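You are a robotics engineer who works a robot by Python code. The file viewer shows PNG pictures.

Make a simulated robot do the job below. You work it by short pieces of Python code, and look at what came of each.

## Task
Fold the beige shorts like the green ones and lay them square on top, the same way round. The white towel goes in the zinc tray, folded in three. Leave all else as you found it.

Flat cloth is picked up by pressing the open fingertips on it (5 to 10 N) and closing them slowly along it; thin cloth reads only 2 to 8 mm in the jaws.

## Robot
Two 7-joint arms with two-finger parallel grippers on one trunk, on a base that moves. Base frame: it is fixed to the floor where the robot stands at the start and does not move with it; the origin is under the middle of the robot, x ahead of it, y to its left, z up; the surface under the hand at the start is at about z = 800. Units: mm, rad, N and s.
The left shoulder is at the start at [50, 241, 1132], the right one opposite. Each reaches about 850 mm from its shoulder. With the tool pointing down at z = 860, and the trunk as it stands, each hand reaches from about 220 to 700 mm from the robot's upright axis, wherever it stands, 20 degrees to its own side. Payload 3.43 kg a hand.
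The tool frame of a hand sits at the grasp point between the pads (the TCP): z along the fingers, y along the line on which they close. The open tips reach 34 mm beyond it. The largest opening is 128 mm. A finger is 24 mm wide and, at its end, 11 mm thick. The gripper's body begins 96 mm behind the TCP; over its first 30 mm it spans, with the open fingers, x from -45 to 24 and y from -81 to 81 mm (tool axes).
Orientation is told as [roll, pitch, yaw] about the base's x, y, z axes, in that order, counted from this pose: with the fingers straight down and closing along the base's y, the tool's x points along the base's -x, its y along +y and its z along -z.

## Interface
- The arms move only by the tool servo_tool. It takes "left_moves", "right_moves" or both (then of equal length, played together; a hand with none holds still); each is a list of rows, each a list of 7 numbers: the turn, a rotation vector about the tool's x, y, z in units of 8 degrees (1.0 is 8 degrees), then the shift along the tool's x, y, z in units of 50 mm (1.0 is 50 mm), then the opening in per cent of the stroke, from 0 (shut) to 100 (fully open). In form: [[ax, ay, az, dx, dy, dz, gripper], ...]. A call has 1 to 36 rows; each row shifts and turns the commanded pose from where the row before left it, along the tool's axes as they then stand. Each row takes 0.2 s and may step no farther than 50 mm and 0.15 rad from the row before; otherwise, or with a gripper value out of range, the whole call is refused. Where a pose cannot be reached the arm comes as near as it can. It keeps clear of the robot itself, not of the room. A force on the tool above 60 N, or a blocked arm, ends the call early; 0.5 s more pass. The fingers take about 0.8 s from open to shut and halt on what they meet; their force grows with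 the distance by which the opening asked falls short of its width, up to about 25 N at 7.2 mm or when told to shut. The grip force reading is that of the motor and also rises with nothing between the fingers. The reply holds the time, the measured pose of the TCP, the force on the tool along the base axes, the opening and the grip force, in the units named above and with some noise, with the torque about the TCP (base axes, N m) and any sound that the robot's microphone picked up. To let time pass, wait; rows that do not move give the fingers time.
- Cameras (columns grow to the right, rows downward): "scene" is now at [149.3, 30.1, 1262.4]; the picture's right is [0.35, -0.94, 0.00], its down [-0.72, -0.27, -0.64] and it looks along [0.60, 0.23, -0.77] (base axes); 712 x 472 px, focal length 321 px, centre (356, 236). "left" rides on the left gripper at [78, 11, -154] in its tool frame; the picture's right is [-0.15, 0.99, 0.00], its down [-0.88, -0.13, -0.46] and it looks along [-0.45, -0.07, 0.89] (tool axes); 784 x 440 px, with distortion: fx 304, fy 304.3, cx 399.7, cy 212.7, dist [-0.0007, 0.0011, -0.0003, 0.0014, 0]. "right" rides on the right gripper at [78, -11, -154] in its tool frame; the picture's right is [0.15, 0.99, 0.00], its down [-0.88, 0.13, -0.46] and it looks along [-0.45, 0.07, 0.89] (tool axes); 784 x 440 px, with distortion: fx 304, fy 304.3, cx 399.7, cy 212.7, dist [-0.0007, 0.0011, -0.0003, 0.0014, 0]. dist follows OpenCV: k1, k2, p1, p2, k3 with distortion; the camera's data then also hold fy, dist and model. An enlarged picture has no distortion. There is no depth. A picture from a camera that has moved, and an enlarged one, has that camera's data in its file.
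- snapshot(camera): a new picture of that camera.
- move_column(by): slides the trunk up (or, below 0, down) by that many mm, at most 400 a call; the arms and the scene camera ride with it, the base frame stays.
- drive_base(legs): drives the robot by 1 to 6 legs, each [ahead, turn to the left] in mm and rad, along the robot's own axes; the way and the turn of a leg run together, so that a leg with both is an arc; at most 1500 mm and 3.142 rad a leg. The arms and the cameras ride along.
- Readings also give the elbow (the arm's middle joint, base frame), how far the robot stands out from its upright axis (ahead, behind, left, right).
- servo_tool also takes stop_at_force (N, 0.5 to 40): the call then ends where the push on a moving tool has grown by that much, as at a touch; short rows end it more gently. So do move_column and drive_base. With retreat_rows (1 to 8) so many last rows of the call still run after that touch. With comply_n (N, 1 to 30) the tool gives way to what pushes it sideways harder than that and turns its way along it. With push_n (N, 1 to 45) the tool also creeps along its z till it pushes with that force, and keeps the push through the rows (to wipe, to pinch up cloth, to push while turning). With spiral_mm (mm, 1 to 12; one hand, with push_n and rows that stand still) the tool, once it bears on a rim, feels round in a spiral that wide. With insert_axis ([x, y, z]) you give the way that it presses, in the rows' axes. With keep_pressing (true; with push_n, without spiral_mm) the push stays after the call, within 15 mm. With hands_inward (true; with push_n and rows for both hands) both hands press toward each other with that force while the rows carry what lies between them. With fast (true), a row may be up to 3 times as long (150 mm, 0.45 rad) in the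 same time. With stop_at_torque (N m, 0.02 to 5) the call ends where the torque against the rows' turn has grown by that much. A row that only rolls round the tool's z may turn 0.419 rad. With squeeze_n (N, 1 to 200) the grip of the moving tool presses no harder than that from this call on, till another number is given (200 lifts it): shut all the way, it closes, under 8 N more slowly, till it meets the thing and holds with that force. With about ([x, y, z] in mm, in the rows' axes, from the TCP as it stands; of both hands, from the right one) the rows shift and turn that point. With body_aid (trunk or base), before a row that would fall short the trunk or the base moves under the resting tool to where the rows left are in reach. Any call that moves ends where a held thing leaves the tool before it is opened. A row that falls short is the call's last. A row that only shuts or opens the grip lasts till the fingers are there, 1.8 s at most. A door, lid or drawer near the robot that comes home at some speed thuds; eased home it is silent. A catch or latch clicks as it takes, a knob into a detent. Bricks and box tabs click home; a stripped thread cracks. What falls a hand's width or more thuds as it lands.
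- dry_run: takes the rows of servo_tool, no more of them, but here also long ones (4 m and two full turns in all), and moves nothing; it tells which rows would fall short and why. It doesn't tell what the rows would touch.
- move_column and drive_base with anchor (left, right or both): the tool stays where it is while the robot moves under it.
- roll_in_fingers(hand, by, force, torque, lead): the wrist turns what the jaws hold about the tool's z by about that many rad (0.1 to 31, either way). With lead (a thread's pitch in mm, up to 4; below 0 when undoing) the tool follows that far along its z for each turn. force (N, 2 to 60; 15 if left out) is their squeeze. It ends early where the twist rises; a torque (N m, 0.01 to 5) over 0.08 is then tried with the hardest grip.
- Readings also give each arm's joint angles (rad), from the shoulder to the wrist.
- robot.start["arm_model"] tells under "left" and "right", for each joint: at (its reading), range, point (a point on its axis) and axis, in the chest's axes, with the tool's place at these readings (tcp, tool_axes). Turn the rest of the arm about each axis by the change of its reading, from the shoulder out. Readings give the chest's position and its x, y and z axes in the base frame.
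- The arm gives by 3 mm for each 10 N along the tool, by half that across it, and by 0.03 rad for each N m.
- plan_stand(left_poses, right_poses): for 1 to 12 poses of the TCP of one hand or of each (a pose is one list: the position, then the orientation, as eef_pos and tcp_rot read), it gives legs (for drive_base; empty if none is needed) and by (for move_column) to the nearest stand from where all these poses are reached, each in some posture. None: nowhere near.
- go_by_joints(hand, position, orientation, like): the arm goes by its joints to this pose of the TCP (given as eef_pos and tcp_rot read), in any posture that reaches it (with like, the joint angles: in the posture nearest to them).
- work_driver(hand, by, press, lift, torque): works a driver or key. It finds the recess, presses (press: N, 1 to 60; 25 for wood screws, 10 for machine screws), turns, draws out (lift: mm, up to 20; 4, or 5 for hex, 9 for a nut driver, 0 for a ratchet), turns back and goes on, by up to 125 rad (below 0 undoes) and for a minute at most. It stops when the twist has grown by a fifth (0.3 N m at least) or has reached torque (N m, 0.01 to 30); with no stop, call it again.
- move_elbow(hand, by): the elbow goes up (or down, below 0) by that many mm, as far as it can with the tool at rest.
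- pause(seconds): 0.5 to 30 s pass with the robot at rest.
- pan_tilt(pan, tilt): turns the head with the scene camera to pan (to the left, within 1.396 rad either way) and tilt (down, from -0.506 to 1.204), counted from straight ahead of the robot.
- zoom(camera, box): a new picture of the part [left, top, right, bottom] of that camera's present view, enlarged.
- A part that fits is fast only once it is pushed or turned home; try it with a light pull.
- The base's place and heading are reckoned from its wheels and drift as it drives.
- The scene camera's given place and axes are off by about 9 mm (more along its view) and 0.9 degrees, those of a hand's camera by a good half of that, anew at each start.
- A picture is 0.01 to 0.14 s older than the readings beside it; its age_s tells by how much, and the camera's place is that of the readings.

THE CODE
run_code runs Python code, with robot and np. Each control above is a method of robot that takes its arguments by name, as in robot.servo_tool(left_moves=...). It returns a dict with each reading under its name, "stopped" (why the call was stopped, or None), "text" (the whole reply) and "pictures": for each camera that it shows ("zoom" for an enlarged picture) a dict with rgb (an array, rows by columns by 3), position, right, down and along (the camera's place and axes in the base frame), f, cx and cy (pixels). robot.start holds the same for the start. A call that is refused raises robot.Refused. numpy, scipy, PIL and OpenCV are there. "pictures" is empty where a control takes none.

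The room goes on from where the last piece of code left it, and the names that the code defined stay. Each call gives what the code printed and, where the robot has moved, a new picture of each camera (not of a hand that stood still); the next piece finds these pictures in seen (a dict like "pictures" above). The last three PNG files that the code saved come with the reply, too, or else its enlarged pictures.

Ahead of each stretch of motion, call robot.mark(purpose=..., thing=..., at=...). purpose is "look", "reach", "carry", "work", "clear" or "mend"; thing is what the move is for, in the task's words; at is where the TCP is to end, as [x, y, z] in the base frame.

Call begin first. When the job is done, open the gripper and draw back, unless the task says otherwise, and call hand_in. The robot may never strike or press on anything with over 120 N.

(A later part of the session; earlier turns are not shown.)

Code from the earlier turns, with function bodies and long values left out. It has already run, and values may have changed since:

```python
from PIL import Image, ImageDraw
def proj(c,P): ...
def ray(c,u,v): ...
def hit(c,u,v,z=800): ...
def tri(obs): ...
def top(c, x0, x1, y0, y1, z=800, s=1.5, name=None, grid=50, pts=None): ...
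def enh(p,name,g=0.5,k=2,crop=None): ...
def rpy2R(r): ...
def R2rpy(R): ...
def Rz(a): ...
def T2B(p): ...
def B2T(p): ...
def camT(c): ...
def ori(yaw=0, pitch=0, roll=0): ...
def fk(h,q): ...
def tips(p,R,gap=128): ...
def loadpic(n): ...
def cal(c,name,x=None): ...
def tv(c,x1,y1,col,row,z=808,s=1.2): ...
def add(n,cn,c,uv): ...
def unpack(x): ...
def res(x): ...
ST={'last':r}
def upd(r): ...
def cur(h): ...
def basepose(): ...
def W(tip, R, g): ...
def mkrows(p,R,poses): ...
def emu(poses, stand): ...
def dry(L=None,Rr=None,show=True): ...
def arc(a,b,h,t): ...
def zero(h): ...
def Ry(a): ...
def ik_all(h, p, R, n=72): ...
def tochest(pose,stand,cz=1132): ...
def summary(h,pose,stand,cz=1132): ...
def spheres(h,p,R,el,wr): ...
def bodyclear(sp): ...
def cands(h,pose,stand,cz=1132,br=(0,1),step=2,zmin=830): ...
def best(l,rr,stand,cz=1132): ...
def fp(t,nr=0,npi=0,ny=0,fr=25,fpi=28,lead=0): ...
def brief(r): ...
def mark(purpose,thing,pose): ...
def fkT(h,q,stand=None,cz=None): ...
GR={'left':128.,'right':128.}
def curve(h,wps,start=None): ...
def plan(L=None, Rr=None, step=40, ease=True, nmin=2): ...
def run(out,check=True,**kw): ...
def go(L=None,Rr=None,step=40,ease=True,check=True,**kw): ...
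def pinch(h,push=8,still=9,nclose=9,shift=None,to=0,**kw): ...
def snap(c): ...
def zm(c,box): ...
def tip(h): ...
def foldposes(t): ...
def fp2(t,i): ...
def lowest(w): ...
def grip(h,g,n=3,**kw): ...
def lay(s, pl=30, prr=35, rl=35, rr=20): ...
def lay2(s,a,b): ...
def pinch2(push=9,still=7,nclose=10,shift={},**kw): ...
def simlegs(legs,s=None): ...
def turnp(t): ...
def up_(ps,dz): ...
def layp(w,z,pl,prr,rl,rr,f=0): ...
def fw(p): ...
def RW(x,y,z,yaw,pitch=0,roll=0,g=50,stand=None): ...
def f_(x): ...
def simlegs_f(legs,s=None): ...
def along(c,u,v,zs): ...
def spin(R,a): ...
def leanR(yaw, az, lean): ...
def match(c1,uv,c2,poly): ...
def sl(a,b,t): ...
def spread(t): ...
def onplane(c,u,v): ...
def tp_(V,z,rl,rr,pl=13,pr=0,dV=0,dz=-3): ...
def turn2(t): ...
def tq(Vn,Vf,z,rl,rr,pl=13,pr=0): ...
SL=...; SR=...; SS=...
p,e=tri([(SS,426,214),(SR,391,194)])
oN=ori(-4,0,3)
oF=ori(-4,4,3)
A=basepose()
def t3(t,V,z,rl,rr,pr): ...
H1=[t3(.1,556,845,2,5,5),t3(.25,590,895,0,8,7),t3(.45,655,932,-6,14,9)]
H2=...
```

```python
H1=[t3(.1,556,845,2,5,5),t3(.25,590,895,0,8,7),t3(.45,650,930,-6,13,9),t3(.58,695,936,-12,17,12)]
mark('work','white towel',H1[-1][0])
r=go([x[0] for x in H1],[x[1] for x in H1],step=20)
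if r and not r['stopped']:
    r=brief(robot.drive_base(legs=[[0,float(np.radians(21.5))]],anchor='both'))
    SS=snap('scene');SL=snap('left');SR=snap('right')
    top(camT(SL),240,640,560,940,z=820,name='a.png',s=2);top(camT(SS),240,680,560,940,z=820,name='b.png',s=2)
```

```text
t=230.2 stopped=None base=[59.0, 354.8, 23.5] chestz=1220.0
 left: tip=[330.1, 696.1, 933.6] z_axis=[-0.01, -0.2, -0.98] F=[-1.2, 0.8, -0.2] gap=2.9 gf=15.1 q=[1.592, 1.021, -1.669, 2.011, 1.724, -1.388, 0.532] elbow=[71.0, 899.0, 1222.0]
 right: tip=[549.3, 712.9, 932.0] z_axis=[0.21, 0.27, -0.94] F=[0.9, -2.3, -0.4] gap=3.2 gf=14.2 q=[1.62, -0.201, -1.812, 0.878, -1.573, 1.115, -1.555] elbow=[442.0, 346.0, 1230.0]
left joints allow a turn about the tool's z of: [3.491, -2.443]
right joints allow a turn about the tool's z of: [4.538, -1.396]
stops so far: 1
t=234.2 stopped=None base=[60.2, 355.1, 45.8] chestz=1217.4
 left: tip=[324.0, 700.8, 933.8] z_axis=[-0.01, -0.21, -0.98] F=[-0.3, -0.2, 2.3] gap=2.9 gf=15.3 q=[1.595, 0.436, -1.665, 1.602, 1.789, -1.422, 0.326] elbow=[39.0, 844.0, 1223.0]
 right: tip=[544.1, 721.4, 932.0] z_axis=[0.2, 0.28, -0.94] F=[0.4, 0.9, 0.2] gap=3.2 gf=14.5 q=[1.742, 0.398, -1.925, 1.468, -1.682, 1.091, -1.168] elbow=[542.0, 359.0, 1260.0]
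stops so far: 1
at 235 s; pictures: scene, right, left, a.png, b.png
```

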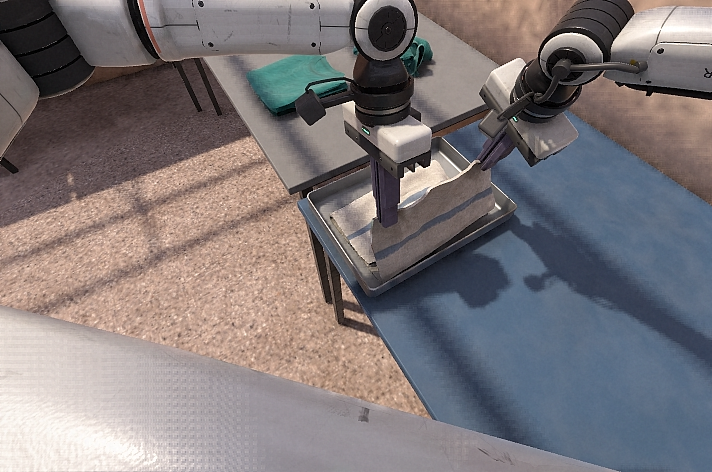

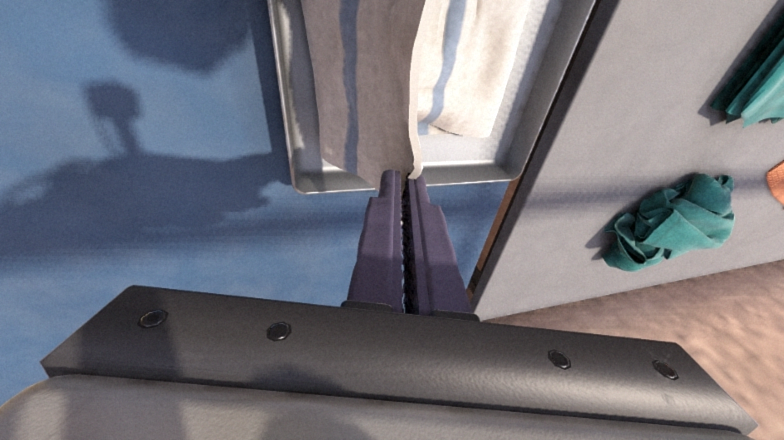

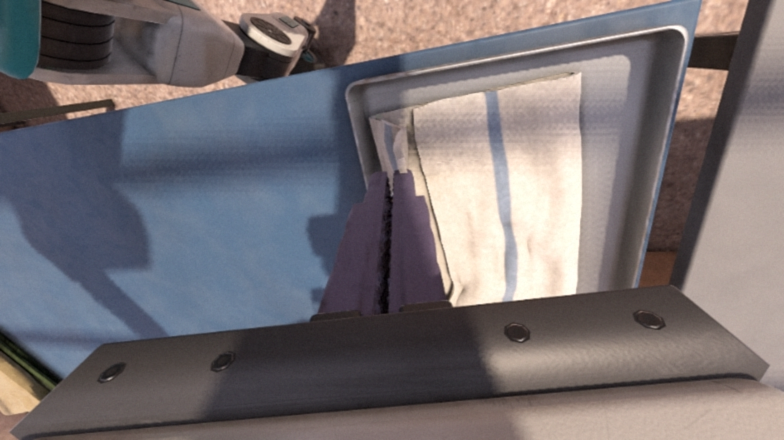

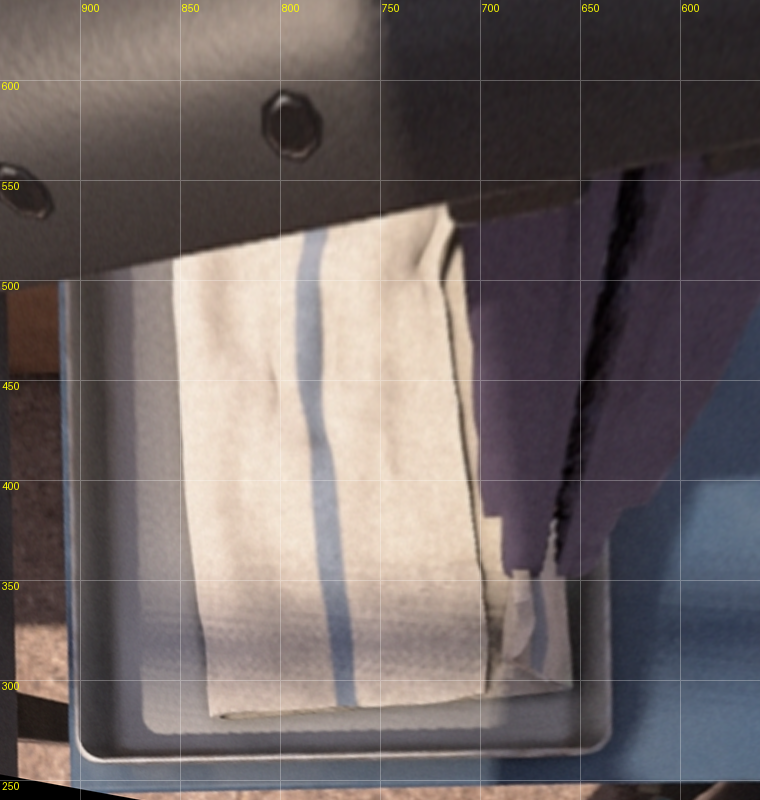

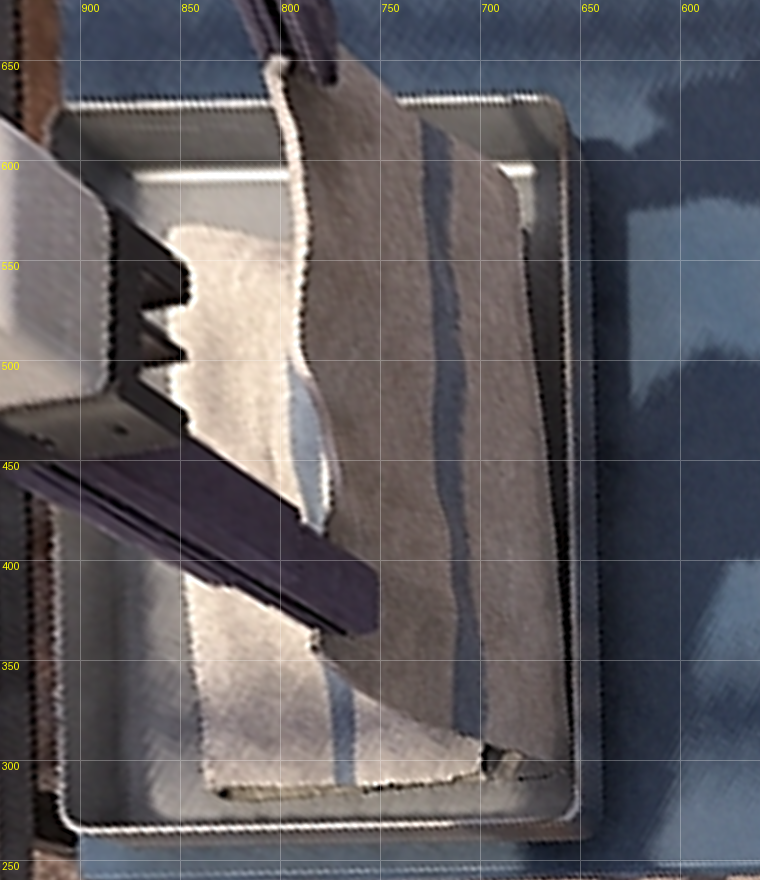

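```python
def t4(Vn,z,rl,rr,pr,U=314): return W([U,Vn,z],ori(-2,0,rl),0),W([U+220,Vn+19,z],ori(-2,pr,rr),0)
H2=[t4(745,915,-18,14,12,320),t4(785,882,-25,17,13,316),t4(811,840,-30,20,13)]
mark('work','white towel',H2[-1][0])
r=go([x[0] for x in H2],[x[1] for x in H2],step=16)
if r:
    SS=snap('scene');SL=snap('left');SR=snap('right')
    top(camT(SS),240,680,560,940,z=825,name='b.png',s=2)
    ZS=zm('scene',[300,120,530,305]);Image.fromarray(ZS['rgb']).resize((1246,826),Image.LANCZOS).save('a.png')
```

```text
t=237.7 stopped=None base=[60.2, 355.1, 45.8] chestz=1217.5
 left: tip=[313.6, 810.6, 839.5] z_axis=[-0.01, -0.5, -0.87] F=[0.1, 0.0, -0.6] gap=2.9 gf=14.7 q=[1.318, 0.375, -1.574, 0.822, 1.948, -1.552, -0.44] elbow=[49.0, 829.0, 1143.0]
 right: tip=[534.5, 830.0, 839.7] z_axis=[0.24, 0.33, -0.92] F=[0.6, -1.3, 0.6] gap=3.2 gf=14.1 q=[1.475, 0.0, -1.932, 0.834, -1.714, 0.937, -1.29] elbow=[467.0, 456.0, 1181.0]
left joints allow a turn about the tool's z of: [2.443, -3.491]
right joints allow a turn about the tool's z of: [4.363, -1.571]
stops so far: 1
at 238 s; pictures: scene, right, left, b.png, a.png
```

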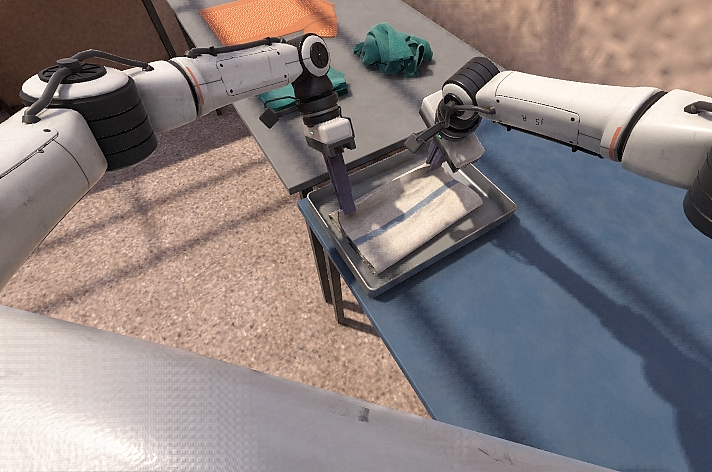

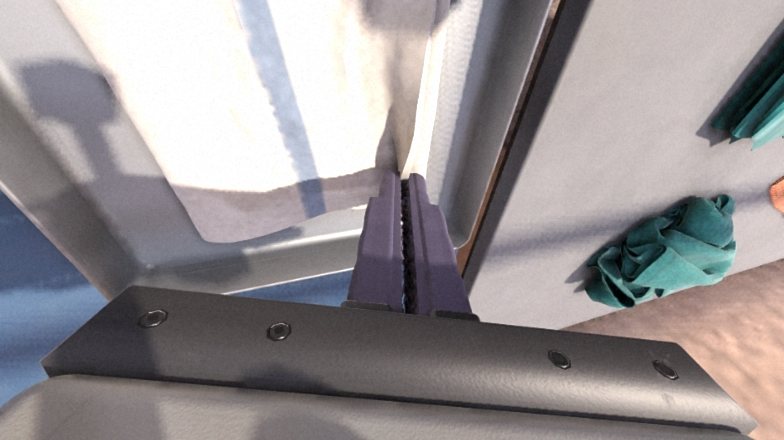

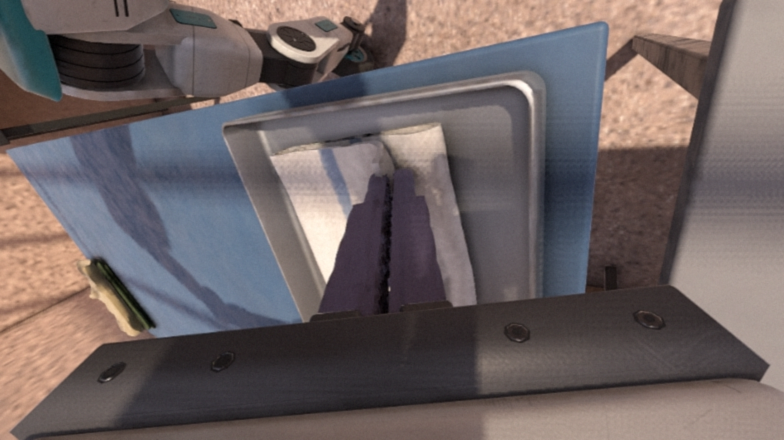

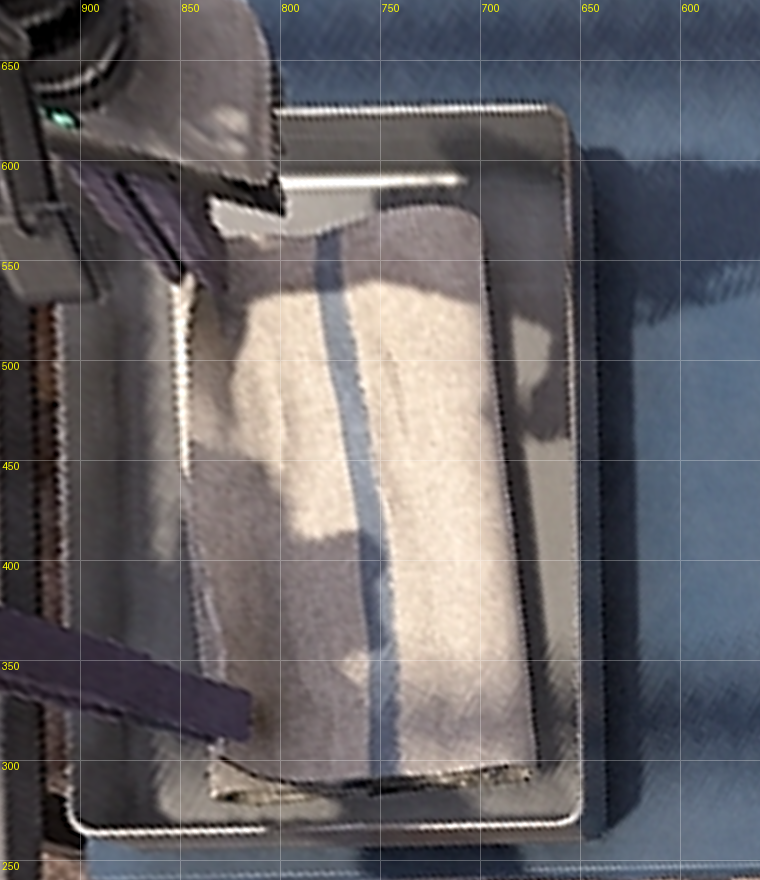

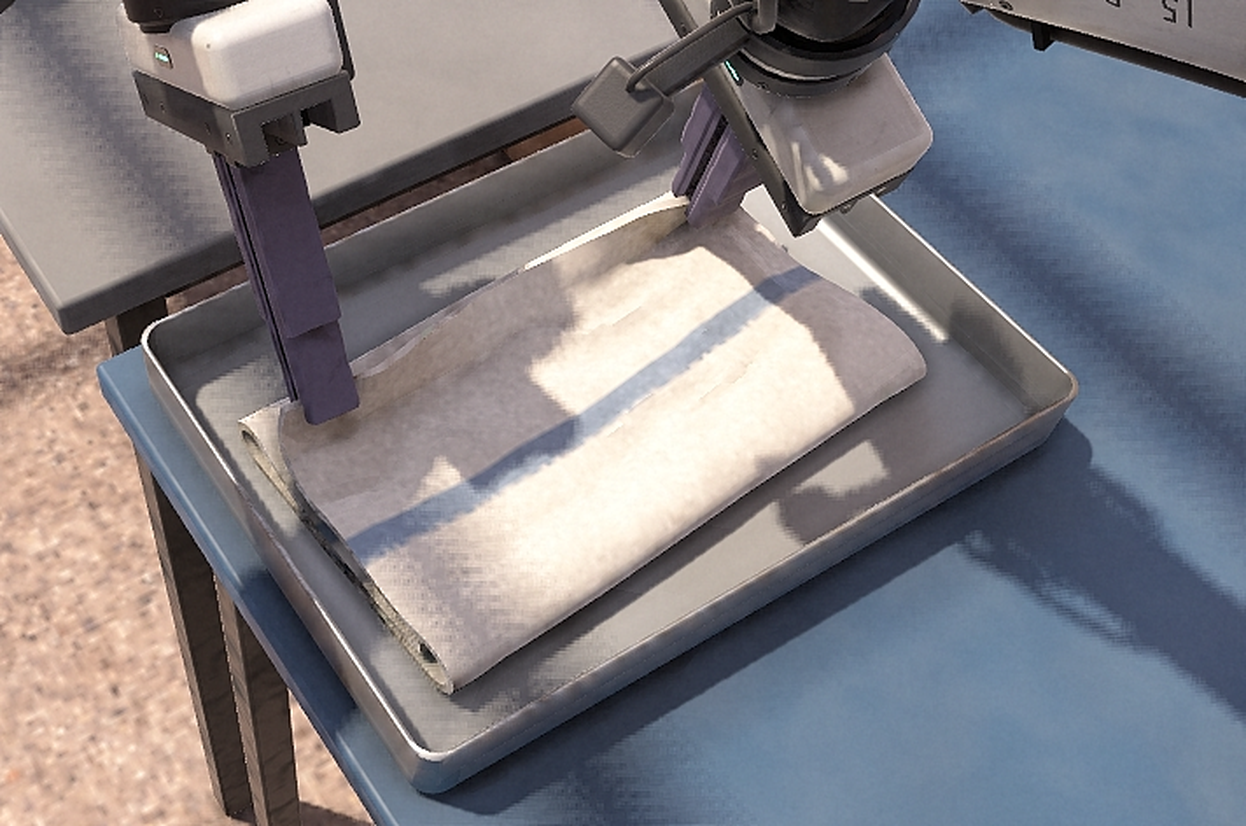

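```python
print(tip('left'),tip('right'),GR)
p=zm('scene',[300,120,530,305])
snap('left'); snap('right')
```

```text
[313.59  810.627 839.479] [534.491 829.957 839.662] {'left': np.float64(0.0), 'right': np.float64(0.0)}
at 238 s; pictures: 335_zoom.png
```

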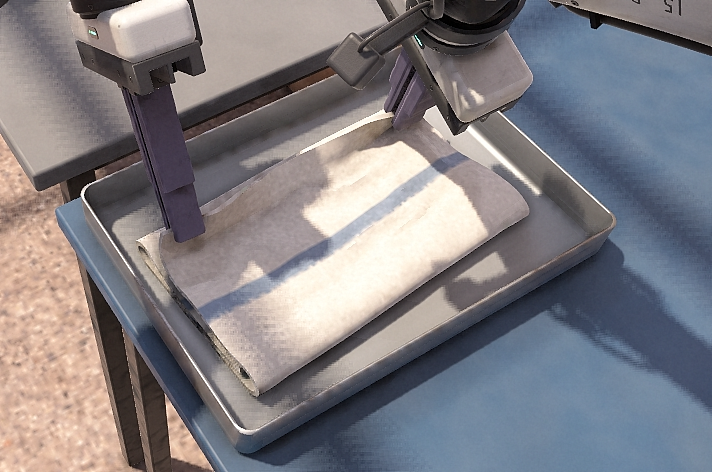

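```python
from PIL import Image
a=snap('left');b=snap('right');s=snap('scene')
Image.fromarray(a['rgb']).save('l.png');Image.fromarray(b['rgb']).save('r.png');Image.fromarray(s['rgb']).save('s.png')
```

```text
at 238 s; pictures: l.png, r.png, s.png
```

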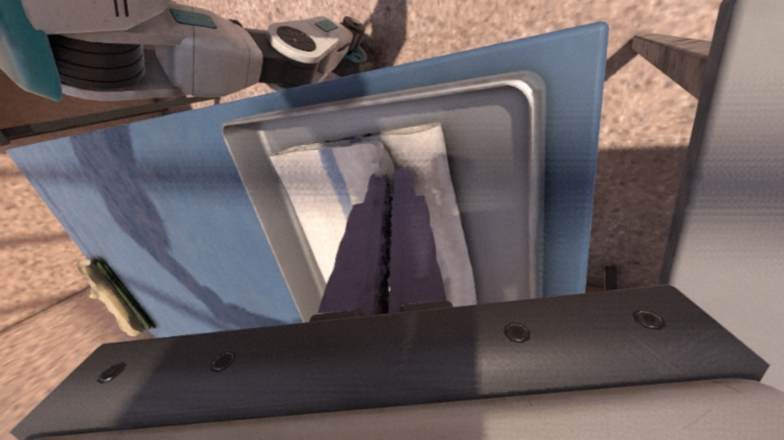

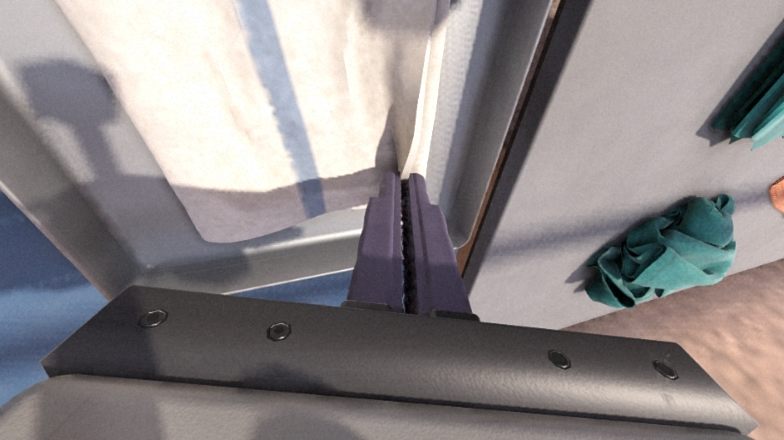

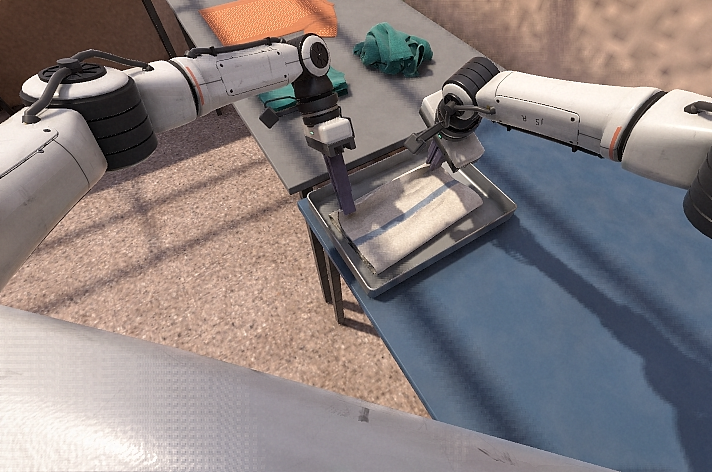

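```python
g0=dict(GR); GR['left']=GR['right']=23
Lw=[W([314,828,847],ori(-2,0,-27),23),W([314,846,880],ori(-2,0,-18),40),W([300,850,990],ori(-2,0,-5),90)]
Rw=[W([535,852,846],ori(-2,13,25),23),W([535,858,880],ori(-2,13,25),40),W([540,770,990],ori(-2,13,18),90)]
o=plan(Lw,Rw,step=30)
n=len(o['left']);print(n)
d=robot.dry_run(**{h+'_moves':mkrows(*cur(h),v) for h,v in o.items()});print(d['text'])
GR.update(g0)
print(brief(ST['last'])['text'])
```

```text
9
every row is in reach
t=237.7 stopped=None base=[60.2, 355.1, 45.8] chestz=1217.5
 left: tip=[313.6, 810.6, 839.5] z_axis=[-0.01, -0.5, -0.87] F=[0.1, 0.0, -0.6] gap=2.9 gf=14.7 q=[1.318, 0.375, -1.574, 0.822, 1.948, -1.552, -0.44] elbow=[49.0, 829.0, 1143.0]
 right: tip=[534.5, 830.0, 839.7] z_axis=[0.24, 0.33, -0.92] F=[0.6, -1.3, 0.6] gap=3.2 gf=14.1 q=[1.475, 0.0, -1.932, 0.834, -1.714, 0.937, -1.29] elbow=[467.0, 456.0, 1181.0]
left joints allow a turn about the tool's z of: [2.443, -3.491]
right joints allow a turn about the tool's z of: [4.363, -1.571]
stops so far: 1
clock: 237.7
left_eef_pos: [474.1, 747.6, 868.9]
left_tcp_rot: [-0.525, -0.003, -0.237]
left_contact_force: [0.1, 0.0, -0.6]
left_wrist_torque: [0.08, -0.04, -0.02]
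left_finger_gap: 2.9
left_gripper_force: 14.7
left_joint angles: [1.318, 0.375, -1.574, 0.822, 1.948, -1.552, -0.44]
left_elbow: [215.0, 802.0, 1143.0]
right_eef_pos: [680.4, 696.3, 870.8]
right_tcp_rot: [0.358, -0.211, -0.318]
right_contact_force: [0.6, -1.3, 0.6]
right_wrist_torque: [-0.08, 0.04, 0.4]
right_finger_gap: 3.2
right_gripper_force: 14.1
right_joint angles: [1.475, 0.0, -1.932, 0.834, -1.714, 0.937, -1.29]
right_elbow: [549.0, 353.0, 1181.0]
left joints allow a turn about the tool's z of: [2.443, -3.491]
right joints allow a turn about the tool's z of: [4.363, -1.571]
trunk travel left (down, up): [-389.0, 12.0]
robot x, y, heading: [130.4, 335.7, 0.597]
stands out: [690.0, 280.0, 400.0, 300.0]
chest position: [128.0, 334.7, 1217.5]
chest axes: [[0.825, 0.5652, -0.0001], [-0.5652, 0.825, -0.0001], [0.0, 0.0001, 1.0]]
head pan, tilt: [0.25, 1.0]
stops so far: 1
at 238 s; pictures: scene
```

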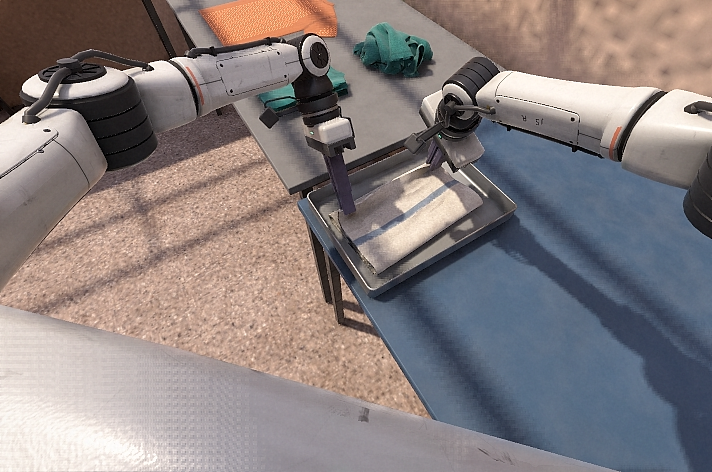

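```python
mark('clear','white towel',Lw[-1])
r=robot.servo_tool(left_moves=[[0,0,0,0,0,0,18]]*3,right_moves=[[0,0,0,0,0,0,18]]*3);upd(r)
GR['left']=GR['right']=23
print(r['left_finger_gap'],r['right_finger_gap'],r['stopped'])
r=go(Lw,Rw,step=25)
p=zm('scene',[300,120,530,305])
```

```text
23.0 23.2 None
t=241.7 stopped=None base=[60.2, 355.1, 45.8] chestz=1218.1
 left: tip=[300.1, 850.9, 990.0] z_axis=[-0.0, -0.09, -1.0] F=[0.8, -0.8, 2.4] gap=90.4 gf=0.0 q=[1.702, 0.56, -1.649, 1.365, 1.772, -1.588, -0.031] elbow=[1.0, 855.0, 1252.0]
 right: tip=[539.9, 770.3, 990.4] z_axis=[0.24, 0.29, -0.93] F=[0.4, -1.0, -0.3] gap=90.3 gf=0.0 q=[1.787, 0.255, -1.845, 1.272, -1.621, 1.194, -1.216] elbow=[517.0, 396.0, 1278.0]
left joints allow a turn about the tool's z of: [2.967, -3.316]
right joints allow a turn about the tool's z of: [4.189, -1.745]
stops so far: 1
at 242 s; pictures: scene, right, left, 346_zoom.png
```

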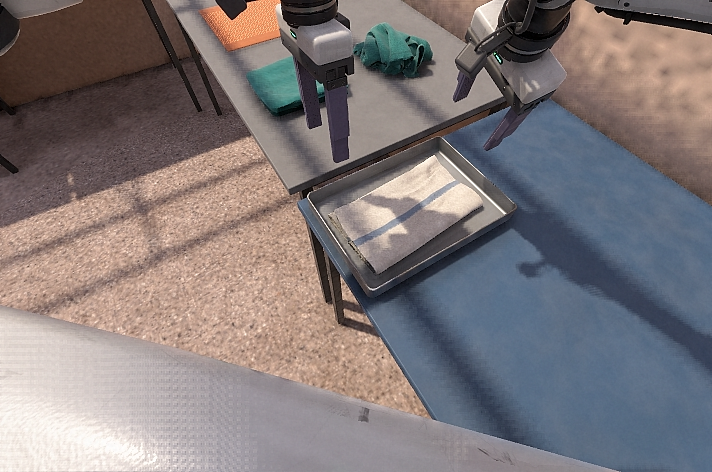

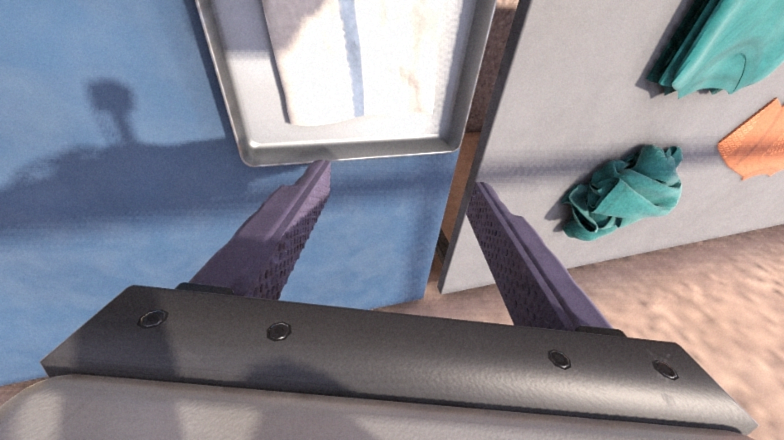

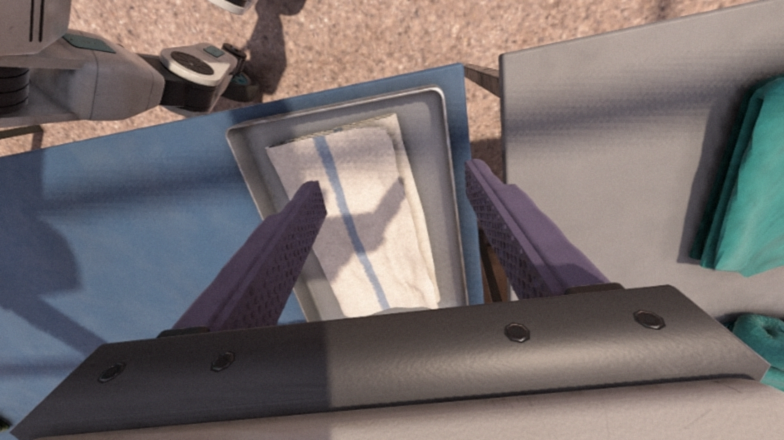

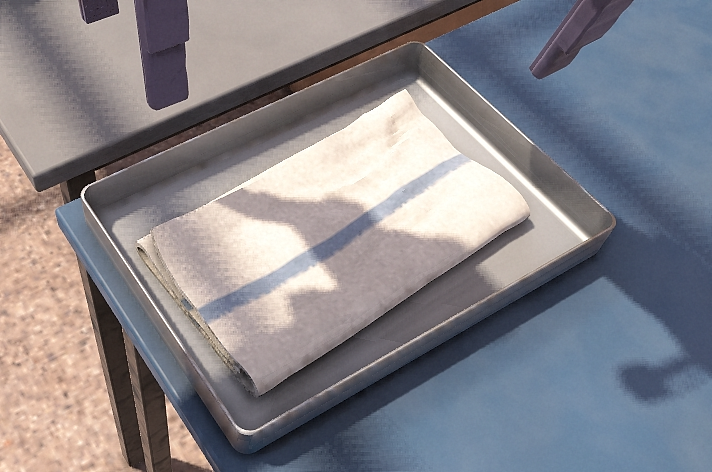

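```python
p=zm('scene',[300,120,530,305])
top(camT(p),230,660,600,940,z=818,s=2,name='t.png')
a=zm('left',[230,80,480,330]);Image.fromarray(a['rgb']).save('l.png')
b=zm('scene',[315,195,400,285]);Image.fromarray(b['rgb']).save('s.png')
```

```text
at 242 s; pictures: t.png, l.png, s.png
```

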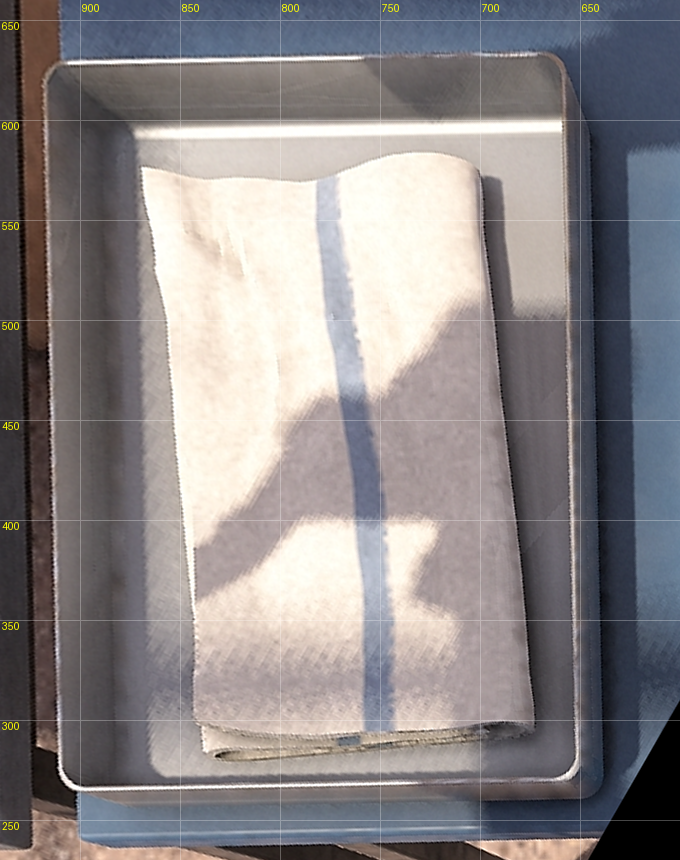

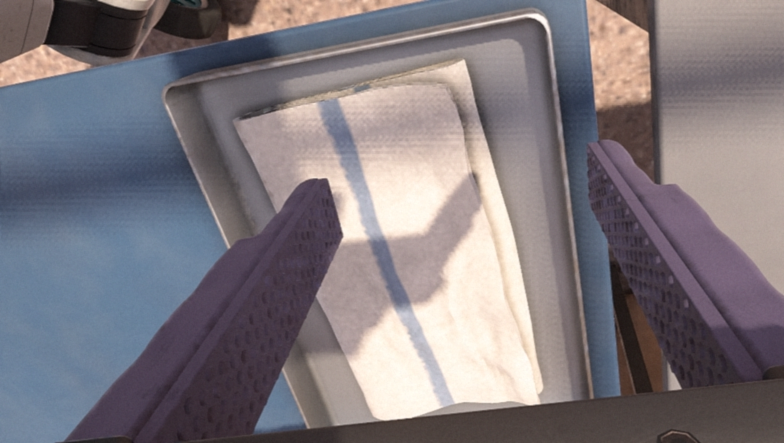

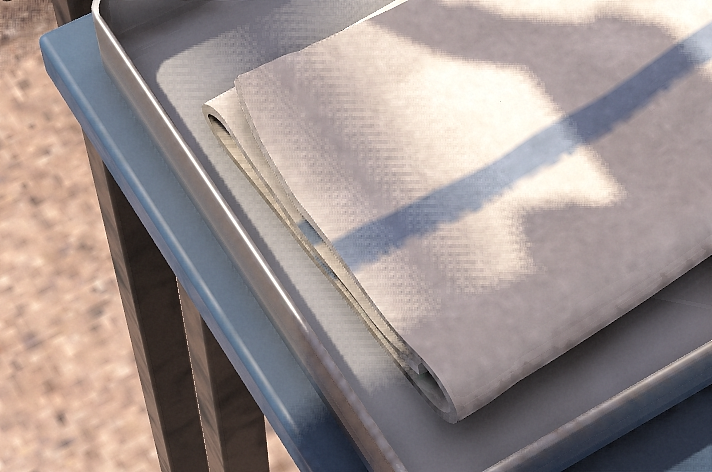

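Request:
hand_in()

```text
Handed in.
```

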